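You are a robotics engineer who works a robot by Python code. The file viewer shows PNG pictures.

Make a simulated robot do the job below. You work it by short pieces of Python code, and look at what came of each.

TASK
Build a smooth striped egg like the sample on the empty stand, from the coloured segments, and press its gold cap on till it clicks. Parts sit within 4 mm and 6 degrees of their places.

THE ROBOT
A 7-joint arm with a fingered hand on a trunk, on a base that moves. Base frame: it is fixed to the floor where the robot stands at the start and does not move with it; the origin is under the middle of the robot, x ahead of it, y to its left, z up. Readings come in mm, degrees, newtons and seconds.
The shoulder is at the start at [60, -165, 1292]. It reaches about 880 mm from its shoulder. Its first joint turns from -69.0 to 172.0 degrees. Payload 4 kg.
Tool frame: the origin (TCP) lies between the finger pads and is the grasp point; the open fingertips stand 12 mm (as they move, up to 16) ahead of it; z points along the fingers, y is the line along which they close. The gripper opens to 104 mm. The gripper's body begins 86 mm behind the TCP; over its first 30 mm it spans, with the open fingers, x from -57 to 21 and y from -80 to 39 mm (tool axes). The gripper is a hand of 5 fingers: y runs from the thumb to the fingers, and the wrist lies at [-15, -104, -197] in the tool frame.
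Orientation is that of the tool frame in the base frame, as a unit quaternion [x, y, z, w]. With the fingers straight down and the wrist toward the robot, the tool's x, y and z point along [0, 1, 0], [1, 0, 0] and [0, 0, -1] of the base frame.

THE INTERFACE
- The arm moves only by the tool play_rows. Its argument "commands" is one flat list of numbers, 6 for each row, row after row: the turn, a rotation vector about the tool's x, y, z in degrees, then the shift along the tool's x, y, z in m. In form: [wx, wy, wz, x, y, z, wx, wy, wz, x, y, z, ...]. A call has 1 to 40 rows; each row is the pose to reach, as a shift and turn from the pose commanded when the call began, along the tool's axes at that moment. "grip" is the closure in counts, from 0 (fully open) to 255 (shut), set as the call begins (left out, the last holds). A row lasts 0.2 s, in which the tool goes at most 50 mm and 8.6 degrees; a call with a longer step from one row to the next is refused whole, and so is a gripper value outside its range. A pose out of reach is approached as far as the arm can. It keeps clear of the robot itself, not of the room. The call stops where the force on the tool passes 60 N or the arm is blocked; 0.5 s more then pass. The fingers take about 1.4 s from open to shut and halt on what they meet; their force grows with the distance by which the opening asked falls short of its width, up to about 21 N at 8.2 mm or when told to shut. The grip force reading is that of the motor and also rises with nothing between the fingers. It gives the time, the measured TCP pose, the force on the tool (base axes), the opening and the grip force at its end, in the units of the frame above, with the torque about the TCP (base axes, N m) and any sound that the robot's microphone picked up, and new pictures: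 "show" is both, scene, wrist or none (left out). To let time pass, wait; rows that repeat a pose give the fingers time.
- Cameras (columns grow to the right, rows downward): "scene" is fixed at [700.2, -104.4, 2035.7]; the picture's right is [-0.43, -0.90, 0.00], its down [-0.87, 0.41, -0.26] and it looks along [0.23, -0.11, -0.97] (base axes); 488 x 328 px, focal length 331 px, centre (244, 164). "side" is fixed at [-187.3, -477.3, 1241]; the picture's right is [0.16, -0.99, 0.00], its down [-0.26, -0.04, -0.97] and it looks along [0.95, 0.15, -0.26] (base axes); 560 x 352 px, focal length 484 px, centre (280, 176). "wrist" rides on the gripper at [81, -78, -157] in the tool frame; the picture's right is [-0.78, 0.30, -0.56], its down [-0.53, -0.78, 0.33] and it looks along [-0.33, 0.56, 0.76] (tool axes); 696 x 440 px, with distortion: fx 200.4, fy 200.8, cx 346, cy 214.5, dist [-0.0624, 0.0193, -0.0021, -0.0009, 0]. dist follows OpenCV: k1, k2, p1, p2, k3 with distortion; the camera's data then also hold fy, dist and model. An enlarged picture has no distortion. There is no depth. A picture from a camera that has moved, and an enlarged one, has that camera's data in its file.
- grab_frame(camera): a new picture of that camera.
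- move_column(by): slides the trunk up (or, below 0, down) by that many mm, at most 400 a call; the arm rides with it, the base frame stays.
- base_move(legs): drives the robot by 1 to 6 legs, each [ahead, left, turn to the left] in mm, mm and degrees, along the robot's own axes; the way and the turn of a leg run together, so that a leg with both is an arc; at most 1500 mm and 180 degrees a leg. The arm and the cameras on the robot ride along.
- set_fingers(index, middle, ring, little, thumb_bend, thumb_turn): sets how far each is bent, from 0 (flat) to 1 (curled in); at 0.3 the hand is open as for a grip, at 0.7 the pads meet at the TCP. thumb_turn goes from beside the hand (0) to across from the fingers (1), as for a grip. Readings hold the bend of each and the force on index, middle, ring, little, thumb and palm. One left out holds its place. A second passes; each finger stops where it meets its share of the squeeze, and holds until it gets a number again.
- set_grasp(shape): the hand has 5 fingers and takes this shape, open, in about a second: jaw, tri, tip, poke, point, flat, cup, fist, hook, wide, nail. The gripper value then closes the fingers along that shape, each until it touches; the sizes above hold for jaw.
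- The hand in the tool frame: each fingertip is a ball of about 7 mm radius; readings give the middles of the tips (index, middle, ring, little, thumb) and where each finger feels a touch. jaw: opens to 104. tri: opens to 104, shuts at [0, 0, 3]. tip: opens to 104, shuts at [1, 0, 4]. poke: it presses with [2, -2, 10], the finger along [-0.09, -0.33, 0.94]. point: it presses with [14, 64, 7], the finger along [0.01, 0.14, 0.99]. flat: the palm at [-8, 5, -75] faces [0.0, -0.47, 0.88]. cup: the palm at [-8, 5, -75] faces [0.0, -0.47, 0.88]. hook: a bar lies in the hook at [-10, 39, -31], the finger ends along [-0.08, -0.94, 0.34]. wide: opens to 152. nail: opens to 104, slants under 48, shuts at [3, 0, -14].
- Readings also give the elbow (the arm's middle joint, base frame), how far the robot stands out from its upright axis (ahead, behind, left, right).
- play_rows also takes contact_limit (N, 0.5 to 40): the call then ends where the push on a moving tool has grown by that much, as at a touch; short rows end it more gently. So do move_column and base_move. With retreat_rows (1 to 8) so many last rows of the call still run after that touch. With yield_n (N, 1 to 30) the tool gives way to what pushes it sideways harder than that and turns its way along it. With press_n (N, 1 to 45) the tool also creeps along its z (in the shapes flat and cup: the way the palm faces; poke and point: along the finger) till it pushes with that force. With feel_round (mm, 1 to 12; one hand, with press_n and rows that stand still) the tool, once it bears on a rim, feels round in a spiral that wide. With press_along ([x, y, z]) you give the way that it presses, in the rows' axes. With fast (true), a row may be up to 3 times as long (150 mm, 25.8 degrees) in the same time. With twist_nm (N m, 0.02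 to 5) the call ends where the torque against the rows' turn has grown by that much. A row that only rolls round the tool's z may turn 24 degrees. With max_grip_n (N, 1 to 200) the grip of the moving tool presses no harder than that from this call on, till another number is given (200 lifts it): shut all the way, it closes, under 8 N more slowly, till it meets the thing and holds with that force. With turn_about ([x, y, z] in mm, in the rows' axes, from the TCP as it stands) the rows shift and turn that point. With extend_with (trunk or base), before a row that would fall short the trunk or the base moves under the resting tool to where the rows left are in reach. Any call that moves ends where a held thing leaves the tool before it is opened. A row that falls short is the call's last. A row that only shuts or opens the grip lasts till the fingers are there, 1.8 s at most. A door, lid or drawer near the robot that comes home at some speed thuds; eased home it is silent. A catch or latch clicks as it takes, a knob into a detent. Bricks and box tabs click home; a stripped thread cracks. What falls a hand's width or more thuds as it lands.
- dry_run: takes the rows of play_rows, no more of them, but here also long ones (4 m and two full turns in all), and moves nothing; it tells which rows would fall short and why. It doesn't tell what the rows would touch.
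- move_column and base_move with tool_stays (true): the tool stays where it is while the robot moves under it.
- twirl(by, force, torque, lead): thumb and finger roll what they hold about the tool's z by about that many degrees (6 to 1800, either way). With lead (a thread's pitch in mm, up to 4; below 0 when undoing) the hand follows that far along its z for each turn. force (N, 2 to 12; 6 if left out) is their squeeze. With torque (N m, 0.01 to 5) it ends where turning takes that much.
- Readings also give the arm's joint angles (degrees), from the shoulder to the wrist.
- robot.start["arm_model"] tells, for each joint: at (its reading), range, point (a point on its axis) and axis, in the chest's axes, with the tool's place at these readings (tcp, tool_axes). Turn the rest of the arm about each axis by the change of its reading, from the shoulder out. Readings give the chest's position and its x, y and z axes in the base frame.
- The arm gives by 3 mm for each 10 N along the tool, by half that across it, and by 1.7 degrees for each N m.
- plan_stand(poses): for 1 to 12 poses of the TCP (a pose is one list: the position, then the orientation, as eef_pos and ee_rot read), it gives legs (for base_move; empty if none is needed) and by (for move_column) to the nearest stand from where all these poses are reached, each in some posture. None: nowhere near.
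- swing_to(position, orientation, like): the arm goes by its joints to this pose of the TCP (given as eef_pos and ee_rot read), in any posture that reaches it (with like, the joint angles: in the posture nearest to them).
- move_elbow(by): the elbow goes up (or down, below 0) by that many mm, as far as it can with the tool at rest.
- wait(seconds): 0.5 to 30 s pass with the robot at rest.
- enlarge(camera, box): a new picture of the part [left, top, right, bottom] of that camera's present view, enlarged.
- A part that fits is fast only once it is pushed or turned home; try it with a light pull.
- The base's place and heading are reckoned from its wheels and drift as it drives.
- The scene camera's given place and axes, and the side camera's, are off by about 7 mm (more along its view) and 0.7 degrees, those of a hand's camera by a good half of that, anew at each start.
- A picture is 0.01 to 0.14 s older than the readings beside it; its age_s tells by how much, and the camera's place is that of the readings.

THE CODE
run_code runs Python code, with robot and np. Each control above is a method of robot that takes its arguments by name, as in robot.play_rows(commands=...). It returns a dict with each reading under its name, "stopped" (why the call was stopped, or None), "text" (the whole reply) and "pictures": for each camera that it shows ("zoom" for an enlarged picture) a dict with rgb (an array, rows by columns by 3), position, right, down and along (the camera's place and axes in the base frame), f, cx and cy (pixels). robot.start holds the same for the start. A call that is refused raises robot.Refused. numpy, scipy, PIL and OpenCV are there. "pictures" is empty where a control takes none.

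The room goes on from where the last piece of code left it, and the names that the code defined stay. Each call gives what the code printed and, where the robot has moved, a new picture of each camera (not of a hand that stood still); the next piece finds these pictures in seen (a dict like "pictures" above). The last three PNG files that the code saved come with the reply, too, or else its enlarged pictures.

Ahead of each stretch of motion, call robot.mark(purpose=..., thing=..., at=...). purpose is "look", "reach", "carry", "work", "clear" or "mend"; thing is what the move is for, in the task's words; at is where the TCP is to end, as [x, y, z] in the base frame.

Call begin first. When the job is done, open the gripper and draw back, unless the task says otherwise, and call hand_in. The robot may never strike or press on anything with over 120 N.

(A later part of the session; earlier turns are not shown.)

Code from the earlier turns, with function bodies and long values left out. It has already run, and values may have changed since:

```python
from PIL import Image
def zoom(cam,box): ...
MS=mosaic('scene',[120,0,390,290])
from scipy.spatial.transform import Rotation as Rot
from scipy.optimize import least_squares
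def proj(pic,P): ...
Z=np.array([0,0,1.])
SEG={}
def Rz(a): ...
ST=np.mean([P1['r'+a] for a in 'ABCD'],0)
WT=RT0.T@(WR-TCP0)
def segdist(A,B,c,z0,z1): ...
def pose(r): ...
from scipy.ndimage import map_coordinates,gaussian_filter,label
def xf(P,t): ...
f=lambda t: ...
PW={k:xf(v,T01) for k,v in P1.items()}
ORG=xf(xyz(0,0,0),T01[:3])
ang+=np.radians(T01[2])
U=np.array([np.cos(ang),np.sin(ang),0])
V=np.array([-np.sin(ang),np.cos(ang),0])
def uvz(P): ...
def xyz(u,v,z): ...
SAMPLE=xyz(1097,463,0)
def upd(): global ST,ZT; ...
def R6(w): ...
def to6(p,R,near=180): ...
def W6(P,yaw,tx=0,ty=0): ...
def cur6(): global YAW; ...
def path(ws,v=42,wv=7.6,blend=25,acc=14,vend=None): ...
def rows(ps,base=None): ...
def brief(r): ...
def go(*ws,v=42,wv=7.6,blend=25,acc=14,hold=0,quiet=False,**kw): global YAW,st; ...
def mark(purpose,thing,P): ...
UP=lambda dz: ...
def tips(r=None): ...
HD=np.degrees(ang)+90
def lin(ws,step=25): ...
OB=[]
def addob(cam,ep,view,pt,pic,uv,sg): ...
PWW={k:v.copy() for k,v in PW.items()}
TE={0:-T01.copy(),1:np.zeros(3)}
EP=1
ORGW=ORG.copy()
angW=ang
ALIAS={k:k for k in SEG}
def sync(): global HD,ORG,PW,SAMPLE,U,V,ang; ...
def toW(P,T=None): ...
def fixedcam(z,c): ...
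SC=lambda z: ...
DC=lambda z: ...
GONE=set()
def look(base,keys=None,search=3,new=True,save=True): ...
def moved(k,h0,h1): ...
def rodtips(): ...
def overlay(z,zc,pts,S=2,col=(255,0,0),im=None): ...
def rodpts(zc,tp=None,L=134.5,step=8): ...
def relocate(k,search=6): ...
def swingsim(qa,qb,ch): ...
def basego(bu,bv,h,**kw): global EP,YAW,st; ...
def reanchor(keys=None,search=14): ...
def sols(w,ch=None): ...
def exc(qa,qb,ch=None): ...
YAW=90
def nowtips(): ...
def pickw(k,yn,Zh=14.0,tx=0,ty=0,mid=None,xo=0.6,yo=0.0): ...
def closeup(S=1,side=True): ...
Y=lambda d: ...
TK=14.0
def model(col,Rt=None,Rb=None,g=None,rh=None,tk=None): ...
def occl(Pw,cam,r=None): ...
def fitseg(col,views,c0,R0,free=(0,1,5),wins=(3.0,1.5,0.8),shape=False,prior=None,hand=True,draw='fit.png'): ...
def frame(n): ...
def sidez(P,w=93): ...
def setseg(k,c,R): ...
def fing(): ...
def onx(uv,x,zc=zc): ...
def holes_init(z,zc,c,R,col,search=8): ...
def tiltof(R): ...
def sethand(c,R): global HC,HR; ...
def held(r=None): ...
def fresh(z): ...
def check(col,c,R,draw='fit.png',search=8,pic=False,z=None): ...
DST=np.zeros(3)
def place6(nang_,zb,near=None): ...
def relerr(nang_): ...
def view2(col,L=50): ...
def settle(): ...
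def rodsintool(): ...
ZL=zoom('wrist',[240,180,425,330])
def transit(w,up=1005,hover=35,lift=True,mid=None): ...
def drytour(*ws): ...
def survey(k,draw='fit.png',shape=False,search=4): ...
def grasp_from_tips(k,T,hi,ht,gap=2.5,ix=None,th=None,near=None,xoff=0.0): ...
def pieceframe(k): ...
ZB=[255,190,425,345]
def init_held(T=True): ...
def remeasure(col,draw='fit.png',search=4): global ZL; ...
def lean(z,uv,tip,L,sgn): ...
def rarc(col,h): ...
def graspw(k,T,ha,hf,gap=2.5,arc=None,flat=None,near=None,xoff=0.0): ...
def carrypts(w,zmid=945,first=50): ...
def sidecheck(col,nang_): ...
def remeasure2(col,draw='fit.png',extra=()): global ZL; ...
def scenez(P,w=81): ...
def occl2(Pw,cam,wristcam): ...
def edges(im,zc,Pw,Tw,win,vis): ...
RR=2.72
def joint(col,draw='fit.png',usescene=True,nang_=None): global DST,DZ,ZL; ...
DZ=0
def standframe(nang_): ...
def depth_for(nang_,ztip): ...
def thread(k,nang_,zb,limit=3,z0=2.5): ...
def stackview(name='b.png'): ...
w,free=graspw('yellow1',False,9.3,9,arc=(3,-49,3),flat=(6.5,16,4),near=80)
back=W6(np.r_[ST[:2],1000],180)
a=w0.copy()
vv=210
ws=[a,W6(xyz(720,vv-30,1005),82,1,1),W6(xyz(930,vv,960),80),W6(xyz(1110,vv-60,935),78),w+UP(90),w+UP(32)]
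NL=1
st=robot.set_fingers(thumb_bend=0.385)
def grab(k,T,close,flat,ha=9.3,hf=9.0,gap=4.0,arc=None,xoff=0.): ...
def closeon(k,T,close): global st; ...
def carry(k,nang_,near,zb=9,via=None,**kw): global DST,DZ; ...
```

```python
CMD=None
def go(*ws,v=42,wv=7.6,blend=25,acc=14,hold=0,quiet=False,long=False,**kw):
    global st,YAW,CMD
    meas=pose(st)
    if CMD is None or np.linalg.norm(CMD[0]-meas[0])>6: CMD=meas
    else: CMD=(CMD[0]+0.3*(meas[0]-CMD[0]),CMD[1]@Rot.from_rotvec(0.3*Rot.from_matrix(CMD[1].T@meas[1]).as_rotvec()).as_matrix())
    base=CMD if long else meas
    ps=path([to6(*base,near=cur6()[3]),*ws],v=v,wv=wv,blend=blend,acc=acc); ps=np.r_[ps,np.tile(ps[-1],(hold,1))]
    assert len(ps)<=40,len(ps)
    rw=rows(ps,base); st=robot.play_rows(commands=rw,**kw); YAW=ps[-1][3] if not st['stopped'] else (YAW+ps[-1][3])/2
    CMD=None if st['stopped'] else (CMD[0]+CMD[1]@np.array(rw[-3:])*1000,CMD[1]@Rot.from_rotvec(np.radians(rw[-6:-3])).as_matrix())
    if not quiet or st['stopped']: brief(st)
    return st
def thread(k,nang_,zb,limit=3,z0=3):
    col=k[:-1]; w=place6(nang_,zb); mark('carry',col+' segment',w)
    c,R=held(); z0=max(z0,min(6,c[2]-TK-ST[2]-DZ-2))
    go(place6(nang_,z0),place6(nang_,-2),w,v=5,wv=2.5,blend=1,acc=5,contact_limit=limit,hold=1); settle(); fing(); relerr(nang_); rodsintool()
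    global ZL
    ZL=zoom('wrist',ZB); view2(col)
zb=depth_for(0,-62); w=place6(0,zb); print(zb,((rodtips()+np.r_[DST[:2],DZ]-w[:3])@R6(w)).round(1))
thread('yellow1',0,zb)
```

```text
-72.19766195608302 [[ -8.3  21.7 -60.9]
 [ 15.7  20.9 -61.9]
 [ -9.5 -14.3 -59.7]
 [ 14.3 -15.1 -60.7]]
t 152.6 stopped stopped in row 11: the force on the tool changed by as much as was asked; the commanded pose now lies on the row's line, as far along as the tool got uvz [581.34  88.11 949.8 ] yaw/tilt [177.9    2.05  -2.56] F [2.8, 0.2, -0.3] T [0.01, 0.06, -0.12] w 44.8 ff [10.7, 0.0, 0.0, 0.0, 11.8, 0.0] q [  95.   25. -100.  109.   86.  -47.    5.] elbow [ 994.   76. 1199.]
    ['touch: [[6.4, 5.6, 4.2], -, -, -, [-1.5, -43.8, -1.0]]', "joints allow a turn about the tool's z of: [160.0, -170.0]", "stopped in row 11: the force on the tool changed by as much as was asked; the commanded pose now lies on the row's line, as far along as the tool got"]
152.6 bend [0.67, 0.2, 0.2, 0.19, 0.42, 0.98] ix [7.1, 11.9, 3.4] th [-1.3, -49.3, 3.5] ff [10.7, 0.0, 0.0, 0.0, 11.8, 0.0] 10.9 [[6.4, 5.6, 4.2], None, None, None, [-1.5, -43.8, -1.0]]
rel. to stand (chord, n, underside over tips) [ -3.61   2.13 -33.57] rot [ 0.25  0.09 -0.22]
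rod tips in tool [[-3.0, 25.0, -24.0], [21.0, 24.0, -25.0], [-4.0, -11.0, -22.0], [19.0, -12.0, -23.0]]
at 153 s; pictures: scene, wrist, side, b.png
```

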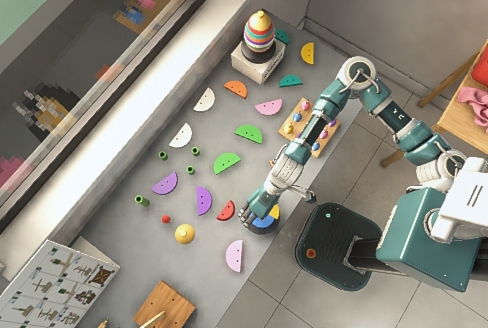

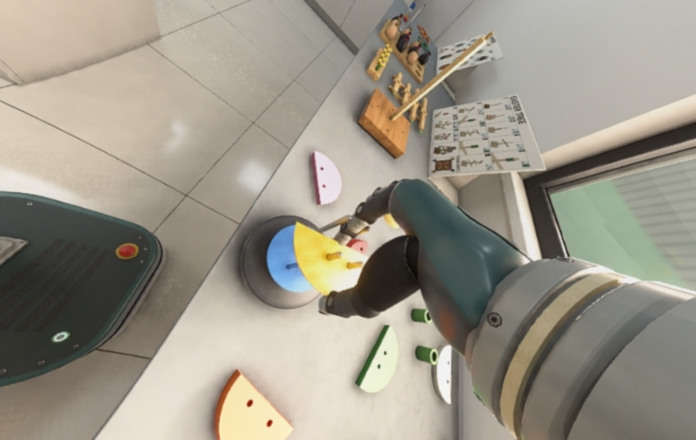

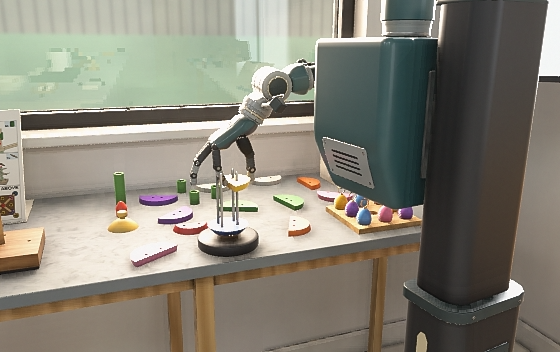

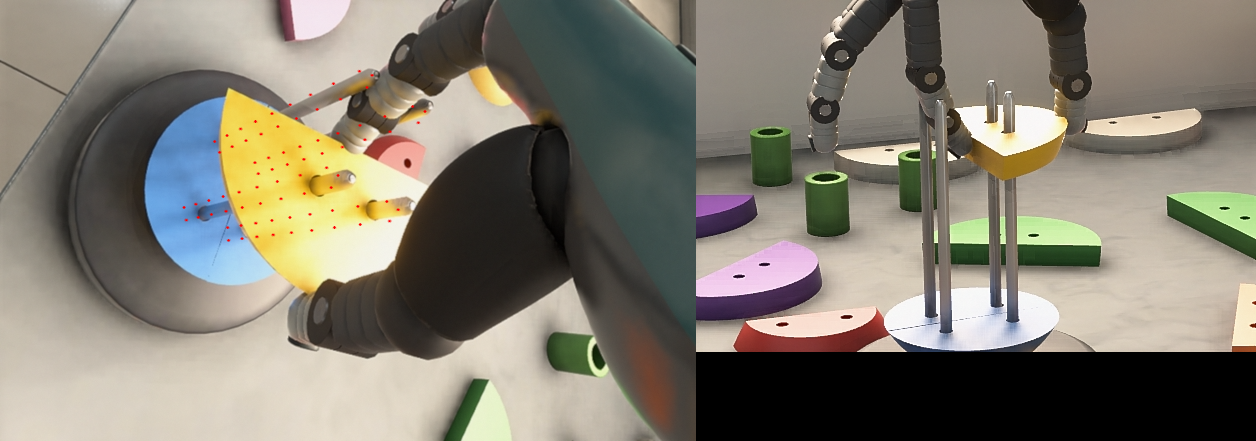

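```python
def standfit(draw='stand.png',wins=(6,3,1.5,.8,.8),apply=True,heldcol=None):
    """stand pose from the rods (side camera), the dark foot and the rods (scene camera)"""
    views=[sidez(ST-Z*55,w=125),scenez(ST-Z*80,w=81)]; ims=[gaussian_filter(v[0]['rgb'].astype(np.float32),(0.7,0.7,0)) for v in views]
    t0=rodtips()-ST; x=np.zeros(3); a=np.linspace(0,2*np.pi,90,endpoint=False); ring=np.stack([np.cos(a),np.sin(a),0*a],1); tang=np.cross(Z,ring)
    def pts(x,j):
        zc=views[j][1]; c=ST+np.r_[x[:2],0]; P=[];T=[]
        for tp in c+t0@Rz(x[2]).T:
            d=np.cross(tp-zc['position'],Z); d/=np.linalg.norm(d)
            for h in np.arange(7,134.5-14*(NL+1),2. if j==0 else 6.): P+=[tp-Z*h+RR*d,tp-Z*h-RR*d]; T+=[Z,Z]
        P=np.array(P).reshape(-1,3); T=np.array(T).reshape(-1,3)
        if j==1: P=np.r_[P,np.r_[c[:2],ZT+FOOT[1]]+ring*FOOT[0]]; T=np.r_[T,tang]
        else:
            d=np.cross(c-zc['position'],Z); d/=np.linalg.norm(d); hh=np.arange(5,16,.5)[:,None]*Z+np.r_[c[:2],ZT]; P=np.r_[P,hh+d*FOOT[0],hh-d*FOOT[0]]; T=np.r_[T,np.tile(Z,(2*len(hh),1))]
        return P,T
    for win in wins:
        M=[]
        for j in(0,1):
            P,T=pts(x,j); vis=~occl2(P,views[j][1]['position'],False); nr=len(P)-(90 if j else 44)
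            if win>2: vis[:nr]=False
            M.append(edges(ims[j],views[j][1],P,T,win,vis))
        f=lambda x:np.concatenate([((proj(views[j][1],pts(x,j)[0])-M[j][1])*M[j][2]).sum(1)[M[j][0]] for j in(0,1)]+[x/[20,20,2]])
        s=least_squares(f,x,loss='cauchy',f_scale=max(.6,win*.6)); x=s.x
    print('stand moved (u,v,deg)',np.array([x[:2]@U[:2],x[:2]@V[:2],x[2]]),'sd',np.sqrt(np.diag(np.linalg.inv(s.jac.T@s.jac))),'pts',[int(m[0].sum()) for m in M],'inl %.2f'%(np.abs(s.fun)<1).mean())
    if draw:
        o=[overlay(views[j][0],views[j][1],np.r_[pts(x,j)[0][M[j][0]][::3]],S=1) for j in(0,1)]
        o=[overlay(views[j][0],views[j][1],ST+np.r_[x[:2],0]+t0@Rz(x[2]).T,S=1,col=(0,255,0),im=o[j]) for j in (0,1)]
        Image.fromarray(np.hstack([o[0][:328,120:440],o[1][:,80:410]])).save(draw)
    if apply:
        new=ST+np.r_[x[:2],0]+t0@Rz(x[2]).T
        for k,P in zip('ABCD',new): PWW['r'+k]=toW(P)
        keep={k:(SEG[k]['c'].copy(),SEG[k]['n'].copy()) for k in SEG}; sync()
    return x
# foot size from the first mosaic, when the stand had not moved
zc=SC(MS); a=np.linspace(0,2*np.pi,90,endpoint=False); ring=np.stack([np.cos(a),np.sin(a),0*a],1); im=gaussian_filter(MS['rgb'].astype(np.float32),(.7,.7,0)); y=np.array([0,0,67.])
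for win in(5,2,1):
    P=np.r_[ST[:2]+y[:2],ZT+15]+ring*y[2]; vis,q,nn=edges(im,zc,P,np.cross(Z,ring),win,np.ones(90,bool))
    y=least_squares(lambda y:((proj(zc,np.r_[ST[:2]+y[:2],ZT+15]+ring*y[2])-q)*nn).sum(1)[vis],y,loss='cauchy').x
print(y); FOOT=(y[2],15)
OB=[o for o in OB if o[3] not in('rA','rB','rC','rD')]
x=standfit(apply=False)
```

```text
[ 0.17 -0.45 68.3 ]
stand moved (u,v,deg) [-3.88  2.92  5.46] sd [0.27 0.09 0.24] pts [358, 39] inl 0.88
at 153 s; pictures: stand.png
```

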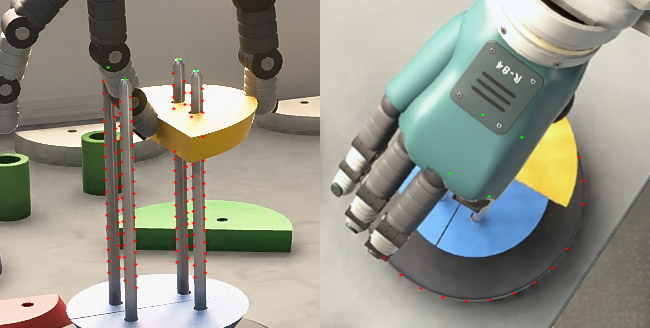

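```python
def sync():
    global PW,ORG,U,V,ang,SAMPLE,HD,ST
    T=TE[EP]; PW={k:xf(v,T) for k,v in PWW.items()}
    for k,al in ALIAS.items():
        for i in '01': PW[k+'_'+i]=xf(PWW[al+'_'+i],T)
    ORG=xf(ORGW,T); ang=angW+np.radians(T[2]); U=np.array([np.cos(ang),np.sin(ang),0]); V=np.array([-np.sin(ang),np.cos(ang),0]); HD=np.degrees(ang)+90
    SAMPLE=xyz(1097,463,0); upd()
ST0=uvz(ST); x=standfit(draw=None); DST=np.zeros(3); DZ=0; rodsintool()
w=cur6()+np.array([1.0,0,0,-1,0,0])
go(w+UP(-4),w+UP(-37),v=5,blend=1,acc=5,contact_limit=3.5,hold=1); settle(); fing(); rodsintool(); ZL=zoom('wrist',ZB); view2('yellow')
```

```text
stand moved (u,v,deg) [-3.87  2.95  5.45] sd [0.26 0.09 0.24] pts [359, 39] inl 0.89
rod tips in tool [[-6.0, 30.0, -24.0], [18.0, 27.0, -25.0], [-11.0, -6.0, -22.0], [13.0, -9.0, -23.0]]
t 154.5 stopped stopped in row 5: the force on the tool changed by as much as was asked; the commanded pose now lies on the row's line, as far along as the tool got uvz [582.56  89.83 935.4 ] yaw/tilt [177.21   2.12  -2.44] F [1.6, -0.2, -3.6] T [-0.01, 0.01, -0.08] w 44.9 ff [11.7, 0.1, 0.0, 0.1, 11.3, 0.1] q [  94.   25. -101.  109.   84.  -46.    7.] elbow [ 994.   77. 1188.]
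    ['touch: [[7.4, 8.3, 5.4], -, -, -, [-1.1, -42.4, -1.3]]', "joints allow a turn about the tool's z of: [160.0, -170.0]", "stopped in row 5: the force on the tool changed by as much as was asked; the commanded pose now lies on the row's line, as far along as the tool got"]
154.5 bend [0.65, 0.2, 0.2, 0.19, 0.48, 0.99] ix [7.6, 12.1, 5.4] th [-1.6, -47.8, 3.0] ff [11.7, 0.1, 0.0, 0.1, 11.3, 0.1] 11.7 [[7.4, 8.3, 5.4], None, None, None, [-1.1, -42.4, -1.3]]
rod tips in tool [[-5.0, 29.0, -39.0], [18.0, 25.0, -39.0], [-11.0, -7.0, -37.0], [13.0, -11.0, -38.0]]
at 155 s; pictures: scene, wrist, side, b.png
```

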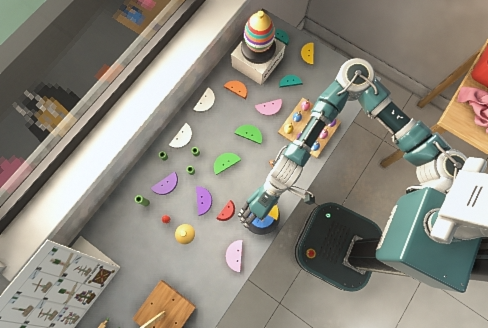

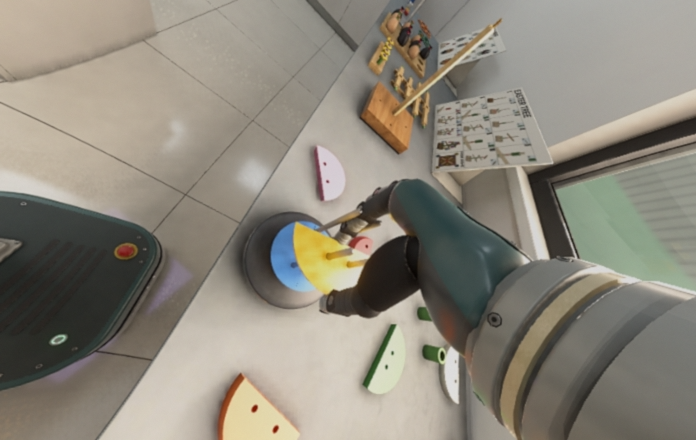

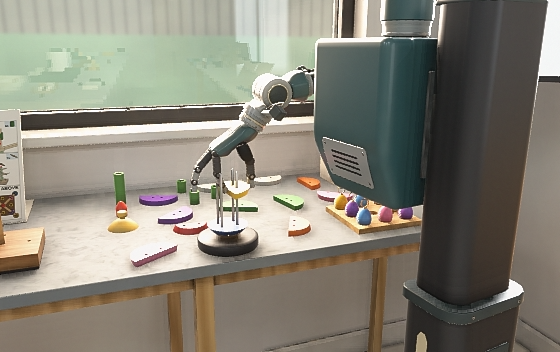

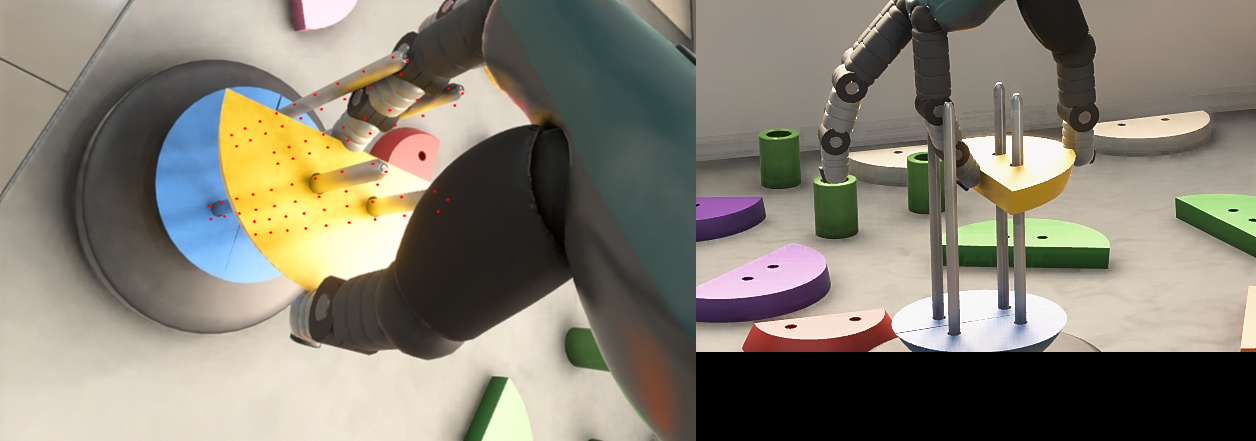

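```python
mark('clear','yellow segment',cur6()+UP(70))
st=robot.set_fingers(index=0.61,thumb_bend=0.31); CMD=None; brief(st); fing(); stackview()
```

```text
t 155.5 stopped None uvz [581.97  87.4  936.6 ] yaw/tilt [177.57   1.9   -2.49] F [0.5, -0.4, 0.0] T [0.03, -0.01, -0.01] w 66.7 ff [0.0, 0.0, 0.1, 0.0, 0.0, 0.1] q [  94.   25. -100.  109.   84.  -46.    6.] elbow [ 997.   76. 1196.]
    ['mean force: [0.89, 0.36, -1.06]']
155.5 bend [0.61, 0.2, 0.2, 0.19, 0.26, 0.99] ix [7.4, 17.9, 5.4] th [-5.1, -62.8, 0.0] ff [0.0, 0.0, 0.1, 0.0, 0.0, 0.1] 0.0 None
at 156 s; pictures: scene, wrist, side, b.png
```

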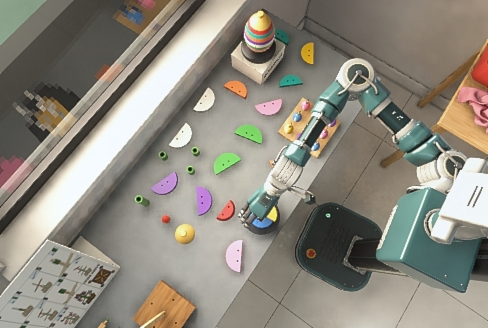

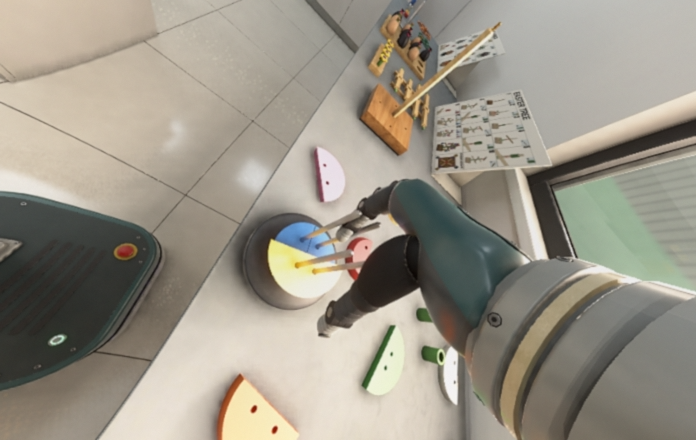

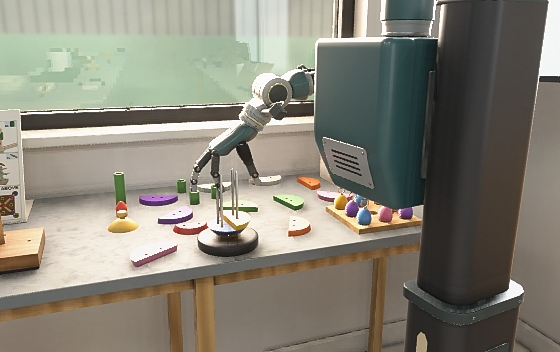

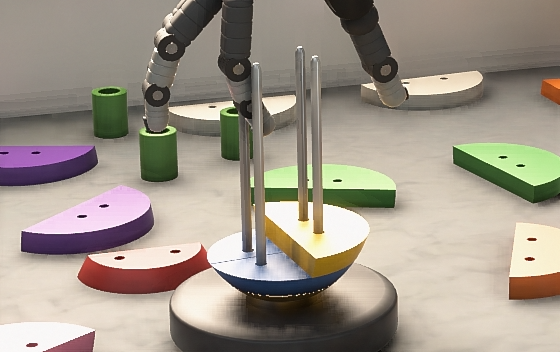

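```python
settle(); w0=cur6()
w,free=graspw('yellow2',True,9.3,9.5,arc=(6.7,50,4),flat=(3,-12,3),near=120); print(uvz(w[:3]),w[3:])
a=w0.copy(); a[2]=1003
ws=[W6(xyz(680,130,1005),168,1,-1),W6(xyz(950,220,960),142),w+UP(115)+np.r_[-40*U-15*V,3,0,0],w+UP(32)]
bk=[w+UP(90),W6(xyz(950,220,970),142),W6(xyz(700,130,1010),175),back,back+UP(-60)]
r=drytour(a,*ws,w,*bk); assert 'every row' in r['text']
go(a,v=5,contact_limit=3,quiet=True); print(st['force'])
assert not st['stopped']
settle(); mark('reach','yellow segment',w); go(*ws,blend=25,long=True); settle()
st=robot.set_fingers(index=0.375,thumb_bend=0.575); fing()
c,R=survey('yellow2'); x=standfit()
```

```text
[1253.29  303.74  813.28] [118.52  -0.74   0.  ]
every row is in reach
[-0.8, -0.5, -0.5]
t 163.6 stopped None uvz [1252.69  300.21  845.5 ] yaw/tilt [118.31  -1.05   0.06] F [0.3, -0.5, 0.0] T [0.0, 0.01, -0.01] w 61.8 ff [0.0, 0.1, 0.0, 0.1, 0.0, 0.0] q [ 75.  69. -95.  44. 135. -50. -64.] elbow [1198.  -76. 1136.]
    ["joints allow a turn about the tool's z of: [20.0, -10.0]"]
165.6 bend [0.37, 0.2, 0.2, 0.19, 0.58, 0.99] ix [6.0, 49.9, 3.5] th [1.9, -25.1, 3.6] ff [0.0, 0.0, 0.1, 0.1, 0.0, 0.1] 0.0 None
yellow2 n 134 med 0.15 inl 1.0 moved by [1.1 0.4 0.2] 0.11 top h 14.2
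stand moved (u,v,deg) [-0.43  0.06  0.32] sd [0.08 0.05 0.16] pts [397, 216] inl 0.87
at 166 s; pictures: scene, wrist, side, fit.png, stand.png
```

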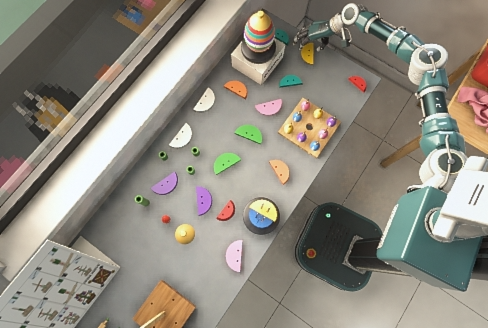

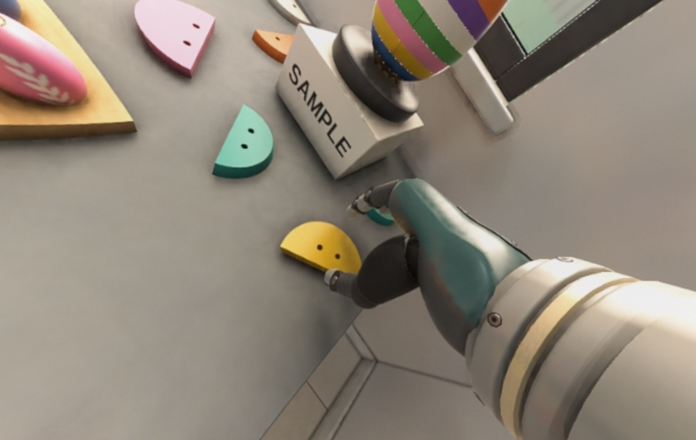

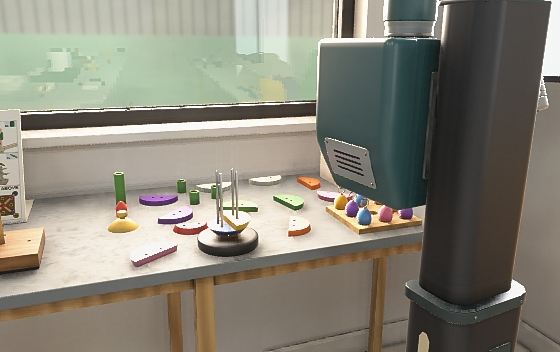

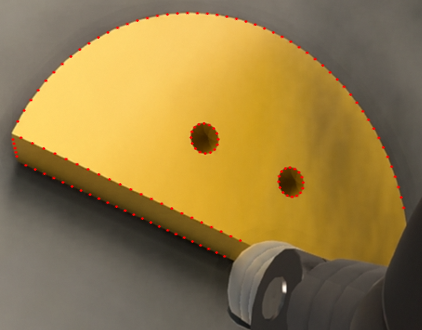

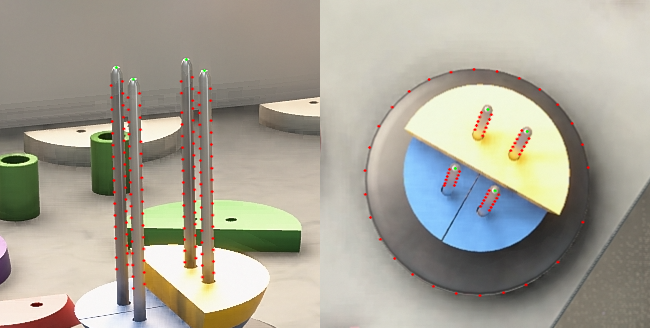

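```python
grab('yellow2',True,dict(thumb_bend=0.705),flat=(3.5,-11,2.8),ha=9.3,hf=9.6,gap=3.2)
```

```text
[1253.    304.66  813.1 ] [119.59  -0.38   0.  ] room at the flat face 6.9
err [-0.2 -0.8  0.   0.   0.4  0.3] elbow [1184.  -60. 1116.]
yellow2 n 133 med 0.14 inl 0.97 moved by [ 0.2 -0.4  0.8] 0.02 top h 14.8
tips in piece frame [[-0.2, 60.9, -5.8], [18.3, 85.7, -3.8], [36.5, 83.6, 2.2], [52.7, 73.8, 21.3], [0.8, -14.2, -5.8]]
168.2 bend [0.35, 0.2, 0.2, 0.19, 0.69, 0.98] ix [7.1, 53.8, 3.0] th [4.9, -7.9, 2.8] ff [4.6, 0.0, 0.0, 0.0, 4.5, 0.0] 4.0 [[6.6, 48.9, -2.7], None, None, None, [5.4, -2.6, 3.2]]
n 114 med 0.07 inl 0.98 arc up / roll [-1.1 -1.9] top h 17.1 tips in piece frame [[-0.8, 53.2, -6.9], [1.2, -8.5, -7.8]]
slip [-0.66  3.64  3.82] [-1.1   1.93 -1.81]
at 168 s; pictures: scene, wrist, side, fit.png
```

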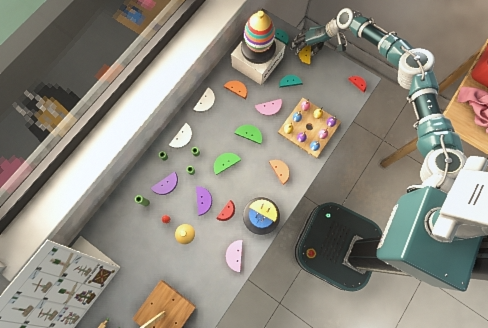

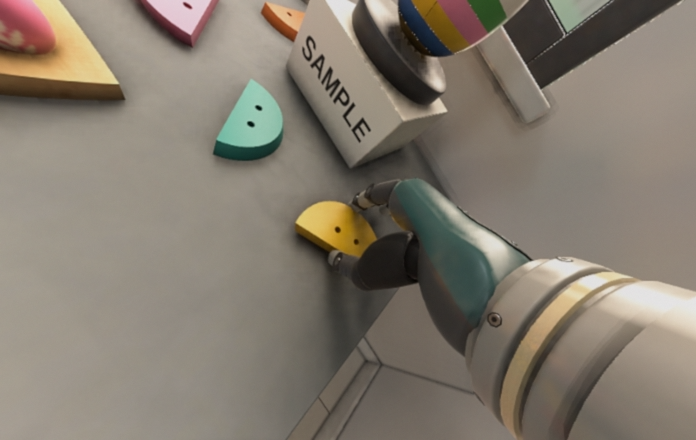

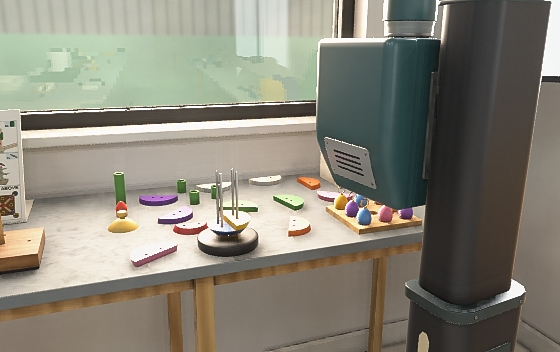

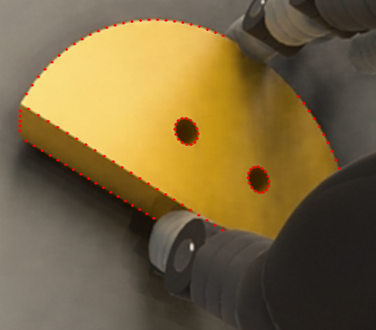

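```python
def carry(k,nang_,near,zb=11,via=None,**kw):
    global DST,DZ
    col=k[:-1]; GONE.add(k); DST=np.zeros(3); DZ=0; w=place6(nang_,zb,near=near); ws=carrypts(w,**kw)
    if via is not None: ws=[ws[0],*via,ws[-2],w]
    r=drytour(*ws,w+UP(-50)); assert 'every row is in reach' in r['text']
    mark('carry',col+' segment',w+UP(-50)); go(*ws,v=40,blend=30,acc=10,hold=2,long=True); settle(); fing()
    joint(col,nang_=nang_)
carry('yellow2',180,183,via=[W6(xyz(1190,270,945),126),W6(xyz(950,210,975),148),W6(xyz(720,130,1015),175)],first=80)
```

```text
every row is in reach
t 174.5 stopped None uvz [570.25  90.87 990.2 ] yaw/tilt [185.52  -0.68  -1.66] F [-0.4, 0.2, -0.1] T [0.0, -0.01, -0.05] w 45.7 ff [5.6, 0.1, 0.0, 0.0, 5.7, 0.1] q [ 97.  25. -96. 105. 100. -48. -10.] elbow [ 992.   75. 1213.]
    ['mean force: [-0.19, 0.38, -0.5]', 'touch: [[5.7, 47.2, -2.1], -, -, -, [5.3, -4.7, 2.9]]', "joints allow a turn about the tool's z of: [170.0, -160.0]"]
174.5 bend [0.37, 0.2, 0.2, 0.19, 0.68, 0.98] ix [6.7, 50.9, 4.1] th [5.1, -10.0, 3.4] ff [5.6, 0.1, 0.0, 0.0, 5.7, 0.1] 5.4 [[5.7, 47.2, -2.1], None, None, None, [5.3, -4.7, 2.9]]
pts [111, 136, 37] 225 inl 0.98 arm offset [-0.1  -1.14  0.09] sd [0.08 0.23 0.28] slip [ 0.47 -2.68 -0.76] [ 1.01  0.29 -0.64]
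rel. to stand (chord, n, underside over tips) [ 2.57 -1.63  7.3 ] rot [ 0.71  0.32 -0.94]
at 175 s; pictures: scene, wrist, side, fit.png
```

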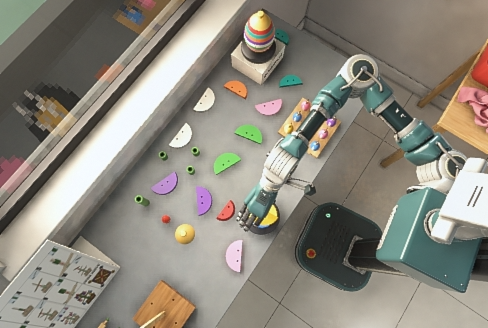

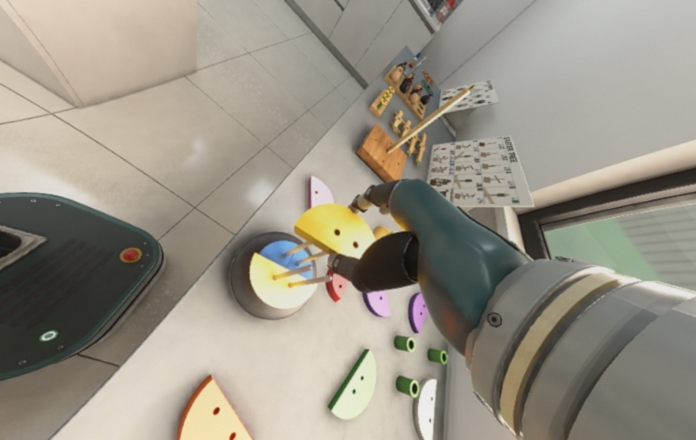

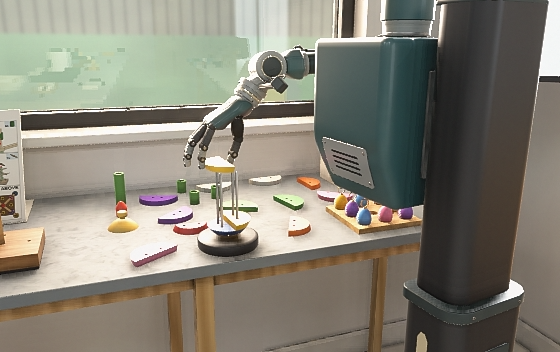

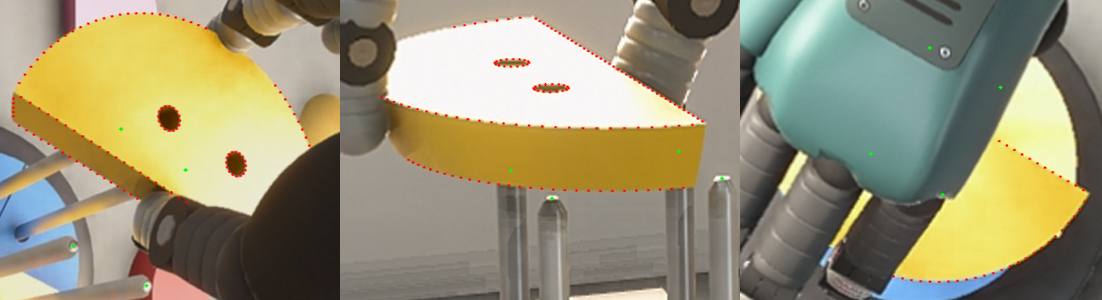

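```python
zb=depth_for(180,-45); w=place6(180,zb); print(zb,((rodtips()+np.r_[DST[:2],DZ]-w[:3])@R6(w)).round(1))
thread('yellow2',180,zb,limit=2.5)
```

```text
-54.41001371500827 [[ -8.   15.9 -44.1]
 [ 16.   16.2 -44.9]
 [ -7.7 -20.1 -44.2]
 [ 16.2 -19.9 -45. ]]
t 178.0 stopped None uvz [568.47  87.75 930.5 ] yaw/tilt [186.61  -0.44  -1.59] F [-1.9, -0.2, -0.2] T [0.02, 0.02, 0.01] w 46.1 ff [4.6, 0.1, 0.0, 0.0, 4.2, 0.0] q [  92.   24. -101.  105.   94.  -43.  -11.] elbow [ 986.   79. 1187.]
    ['touch: [[6.0, 45.4, -0.3], -, -, -, [3.7, -4.6, 4.1]]', "joints allow a turn about the tool's z of: [170.0, -160.0]"]
178.0 bend [0.37, 0.2, 0.2, 0.19, 0.69, 0.98] ix [5.4, 49.8, 3.6] th [4.4, -11.3, 3.6] ff [4.6, 0.1, 0.0, 0.0, 4.2, 0.0] 4.6 [[6.0, 45.4, -0.3], None, None, None, [3.7, -4.6, 4.1]]
rel. to stand (chord, n, underside over tips) [ -0.49   1.1  -54.08] rot [0.34 0.24 0.18]
rod tips in tool [[-8.0, 15.0, -44.0], [16.0, 15.0, -44.0], [-8.0, -21.0, -44.0], [16.0, -21.0, -45.0]]
at 178 s; pictures: scene, wrist, side, b.png
```

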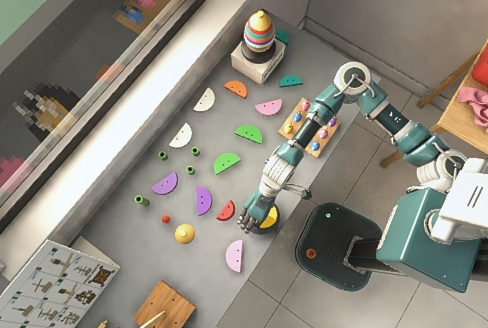

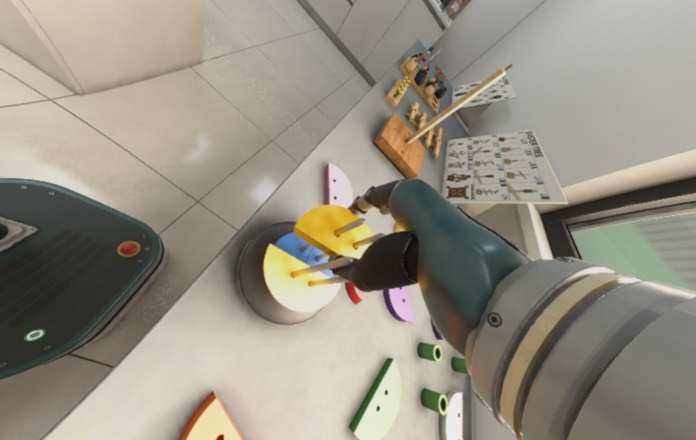

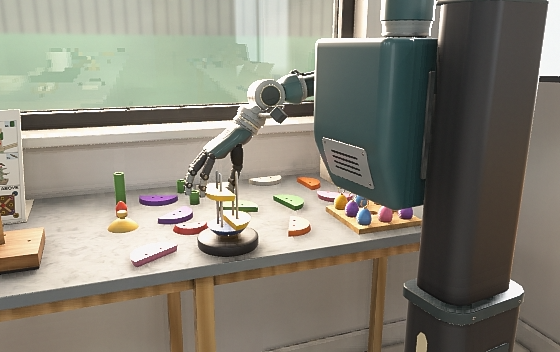

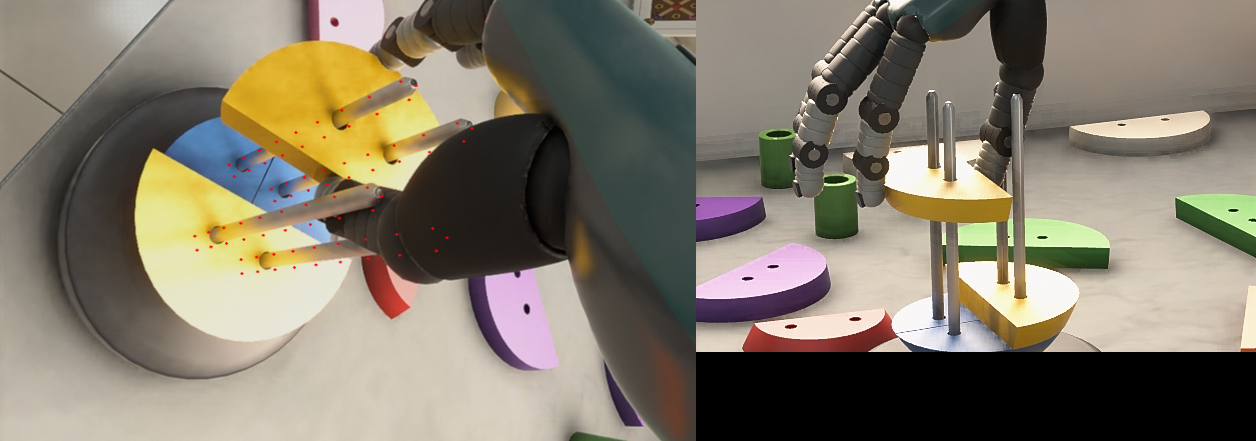

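```python
def release(k,lift=1003,**f):
    global st
    mark('clear',k[:-1]+' segment',np.r_[cur6()[:2],lift]); st=robot.set_fingers(**f); fing(); 
    ex=[l for l in st['text'].split('\n') if 'sound' in l or 'heard' in l or 'thud' in l]; print(ex,st['force'])
    stackview()
def liftout(z=1003,limit=3):
    settle(); a=cur6(); a[2]=z; go(a,v=5,contact_limit=limit,quiet=True); assert not st['stopped']; settle()
release('yellow2',index=0.29)
```

```text
179.0 bend [0.33, 0.2, 0.2, 0.19, 0.71, 0.98] ix [5.2, 54.7, 4.8] th [4.0, -8.7, 2.9] ff [2.0, 0.1, 0.1, 0.0, 5.2, 0.0] 3.1 [[4.7, 49.4, 0.3], None, None, None, [4.8, -1.8, 3.4]]
[] [1.1, -2.7, -1.3]
at 179 s; pictures: scene, wrist, side, b.png
```

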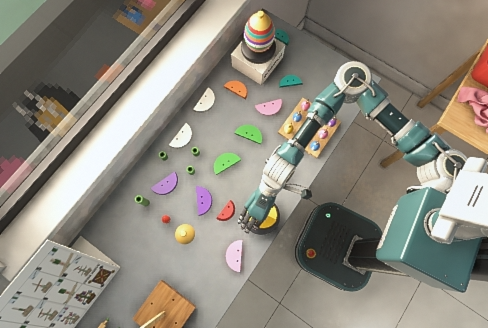

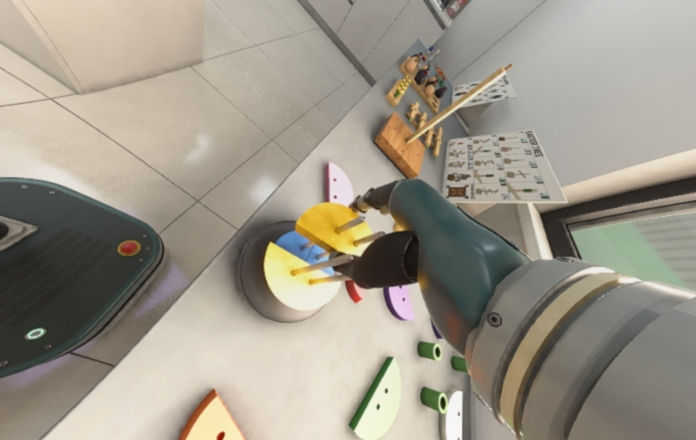

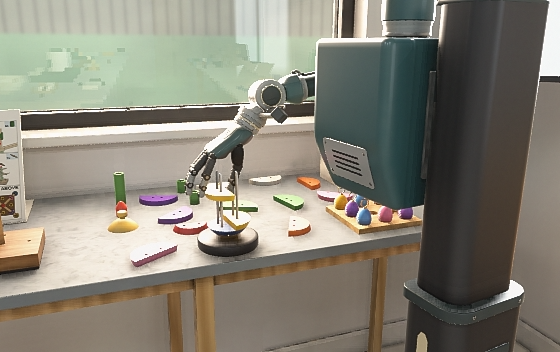

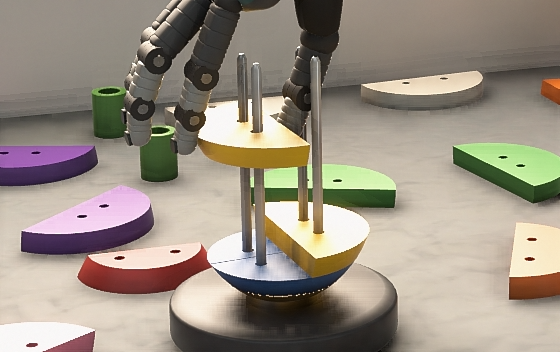

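```python
release('yellow2',index=0.25,thumb_bend=0.62)
```

```text
180.0 bend [0.26, 0.2, 0.2, 0.19, 0.61, 0.98] ix [6.7, 65.5, -0.6] th [4.0, -21.2, 3.1] ff [0.1, 0.0, 0.0, 0.1, 0.1, 0.0] 0.0 None
[] [0.2, -0.3, -0.3]
at 180 s; pictures: scene, wrist, side, b.png
```

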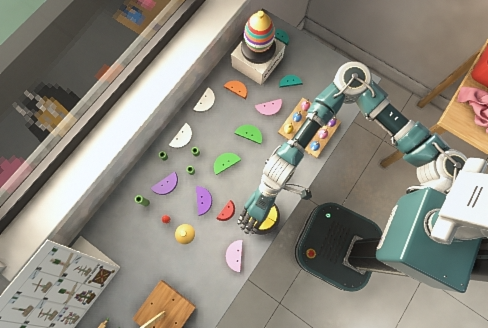

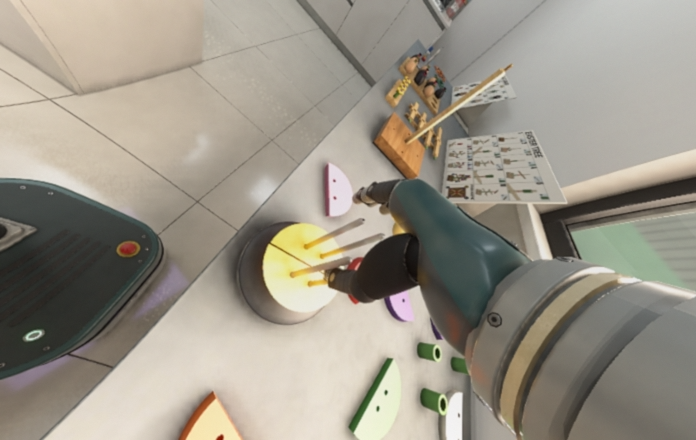

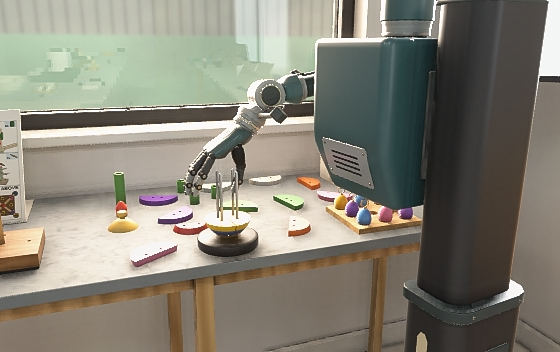

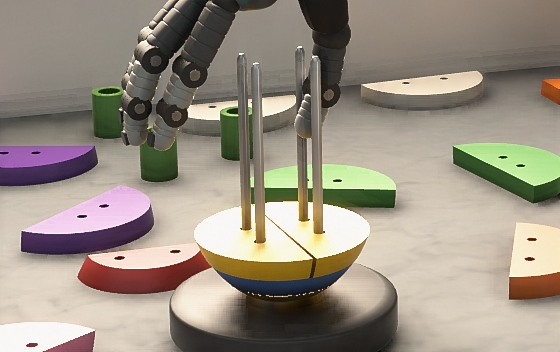

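```python
def handspheres(ft=None):
    ft=np.array(st['fingertips']) if ft is None else ft; S=[]
    def cap(a,b,r,n=5):
        for t in np.linspace(0,1,n): S.append([*(np.array(a,float)*(1-t)+np.array(b,float)*t),r])
    for i in range(4):
        kn=[ft[i][0],max(ft[i][1]*.6+26,30),-35]; cap(ft[i],kn,8,4); cap(kn,[ft[i][0]*.9,36,-80],9,4)
    kn=[4,ft[4][1]*.4-27,-45]; cap(ft[4],kn,9,4); cap(kn,[5,-38,-88],15,3)
    for x in(4,-18,-40): cap([x,28,-84],[x*.6-5,-70,-155],18,6)
    cap([-15,-75,-160],WT,42,3); cap([86,-86,-168],[20,-100,-190],20,4)
    return np.array(S)
OBST={}
def obstacles():
    o={'rods':(uvz(ST)[:2],25,ST[2]),'egg':(uvz(ST)[:2],57,ST[2]-134.5+14*(NL+1)),'foot':(uvz(ST)[:2],69,824),'sample':((1097,463),57,1040),'sampletop':((1097,463),38,1095),'talltube':((369,466),14,891),'ta':((547,521),14,838),'tb':((563,400),14,838),'tc':((631,430),14,838),'redtip':((366,362),14,843)}
    if 'cap' not in GONE: o['cap']=((364,277),38,843)
    return o
def clearance(ws,ft=None,skip=(),show=3):
    S=handspheres(ft); best={}
    for w in lin(ws,12):
        P=w[:3]+S[:,:3]@R6(w).T; Q=np.c_[(P-ORG)@U,(P-ORG)@V,P[:,2]]; d={}
        for k,(c,r,top) in obstacles().items(): d[k]=np.hypot(np.maximum(np.linalg.norm(Q[:,:2]-c,axis=1)-r,0),np.maximum(Q[:,2]-top,0))
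        for k,(lo,hi) in {'box':((1018,389,0),(1176,538,891)),'tray':((882,39,0),(1062,217,816)),'trayeggs':((893,50,0),(1052,207,881)),'sill':((0,594,945),(1400,800,980)),'wall':((0,605,0),(1400,900,945)),'window':((0,680,945),(1400,900,2000))}.items():
            d[k]=np.linalg.norm(np.maximum(np.maximum(np.array(lo)-Q,Q-np.array(hi)),0),axis=1)
        for k in d:
            if k not in skip: best[k]=min(best.get(k,999),(d[k]-S[:,3]).min())
    o=sorted(best.items(),key=lambda x:x[1])[:show]; print('clearance',[(k,round(v)) for k,v in o]); return o[0][1]
def forearm():
    p,R=pose(st); Wr=p+R@WT; E=np.array(st['elbow']); print('forearm to rods, sample',segdist(E[None],Wr[None],ST,800,972).round()-25,segdist(E[None],Wr[None],SAMPLE,800,1060).round()-55,'elbow',uvz(E).round())
NL=2
w,free=graspw('pink1',True,9.3,9.5,arc=(6.7,50,4),flat=(3,-15,3),near=120); print(uvz(w[:3]),w[3:])
a=cur6(); a[2]=1003; ws=[W6(xyz(470,78,1003),140),w+UP(150),w+UP(32)]
clearance([a,*ws,w]); b90=W6(np.r_[ST[:2],1000],93); r=drytour(a,*ws,w,w+UP(190),b90,b90+UP(-80)); assert 'every row' in r['text']
liftout(); mark('reach','pink segment',w); go(*ws,blend=25,long=True); settle(); forearm()
st=robot.set_fingers(index=0.375,thumb_bend=0.55); fing()
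c,R=survey('pink1',shape=True); x=standfit(draw=None)
```

```text
[411.45  77.03 813.31] [118.1   -0.71   0.  ]
clearance [('rods', 19), ('egg', 64), ('foot', 77)]
every row is in reach
t 187.4 stopped None uvz [407.52  77.   845.2 ] yaw/tilt [118.09  -0.72  -0.03] F [-1.0, 0.1, -0.6] T [0.02, -0.01, -0.01] w 68.2 ff [0.1, 0.1, 0.1, 0.1, 0.0, 0.1] q [ 70. -11. -94.  84.  34. -79.  80.] elbow [ 788.   41. 1062.]
    ["joints allow a turn about the tool's z of: [40.0, -120.0]"]
forearm to rods, sample [86.] [468.] elbow [ 788.   41. 1062.]
188.7 bend [0.34, 0.2, 0.2, 0.19, 0.58, 0.98] ix [7.3, 55.2, 2.9] th [3.0, -28.4, 3.0] ff [0.1, 0.1, 0.0, 0.1, 0.0, 0.0] 0.2 None
shape [-0.08  0.34] z -0.68
pink1 n 128 med 0.12 inl 1.0 moved by [-0.1 -0.5 -0.9] -0.0 top h 13.1
stand moved (u,v,deg) [ 0.01  0.04 -0.03] sd [0.08 0.04 0.15] pts [342, 183] inl 0.90
at 189 s; pictures: scene, wrist, side, fit.png
```

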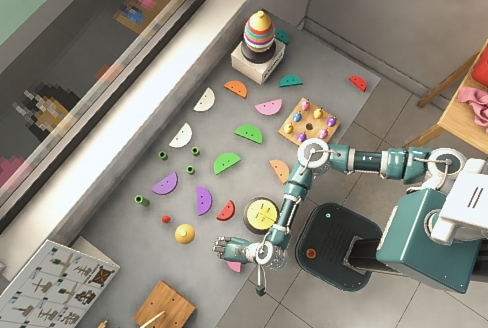

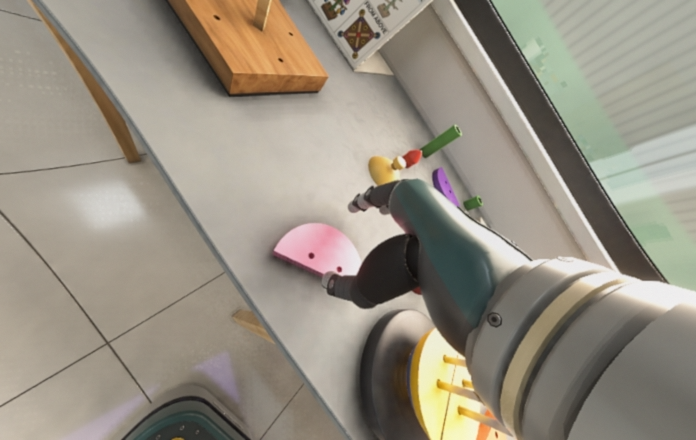

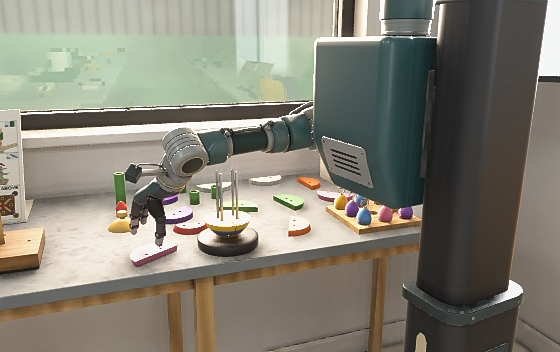

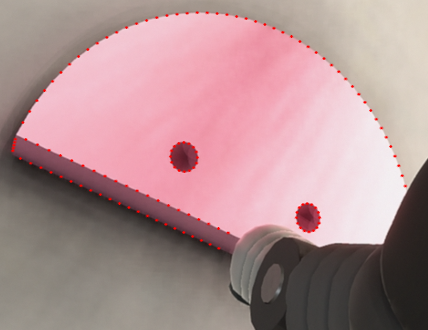

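```python
grab('pink1',True,dict(thumb_bend=0.69),flat=(3.5,-14,2.9),arc=(6.4,50,3.7),ha=9.5,hf=9.6,gap=3.5); forearm()
```

```text
[411.13  78.09 813.28] [118.77  -0.63   0.  ] room at the flat face 11.8
err [ 0.7 -0.1  1.5  0.  -0.  -0. ] elbow [ 793.   34. 1033.]
pink1 n 123 med 0.14 inl 1.0 moved by [ 0.1 -0.3  0.6] -0.01 top h 14.6
tips in piece frame [[-0.5, 65.7, -3.9], [19.4, 90.3, -1.0], [37.5, 88.0, 5.1], [53.5, 78.0, 24.2], [0.3, -12.7, -3.8]]
191.4 bend [0.33, 0.2, 0.2, 0.19, 0.69, 0.98] ix [4.8, 58.0, 2.2] th [6.5, -7.4, 1.7] ff [5.4, 0.0, 0.0, 0.1, 5.4, 0.0] 5.1 [[4.1, 52.4, 1.1], None, None, None, [6.2, -2.1, 2.5]]
n 110 med 0.07 inl 0.99 arc up / roll [-1. -1.] top h 17.2 tips in piece frame [[-0.4, 57.2, -3.8], [0.7, -8.2, -5.1]]
slip [-0.45  3.26  0.86] [-1.    0.96 -0.93]
forearm to rods, sample [68.] [471.] elbow [ 793.   34. 1033.]
at 191 s; pictures: scene, wrist, side, fit.png
```

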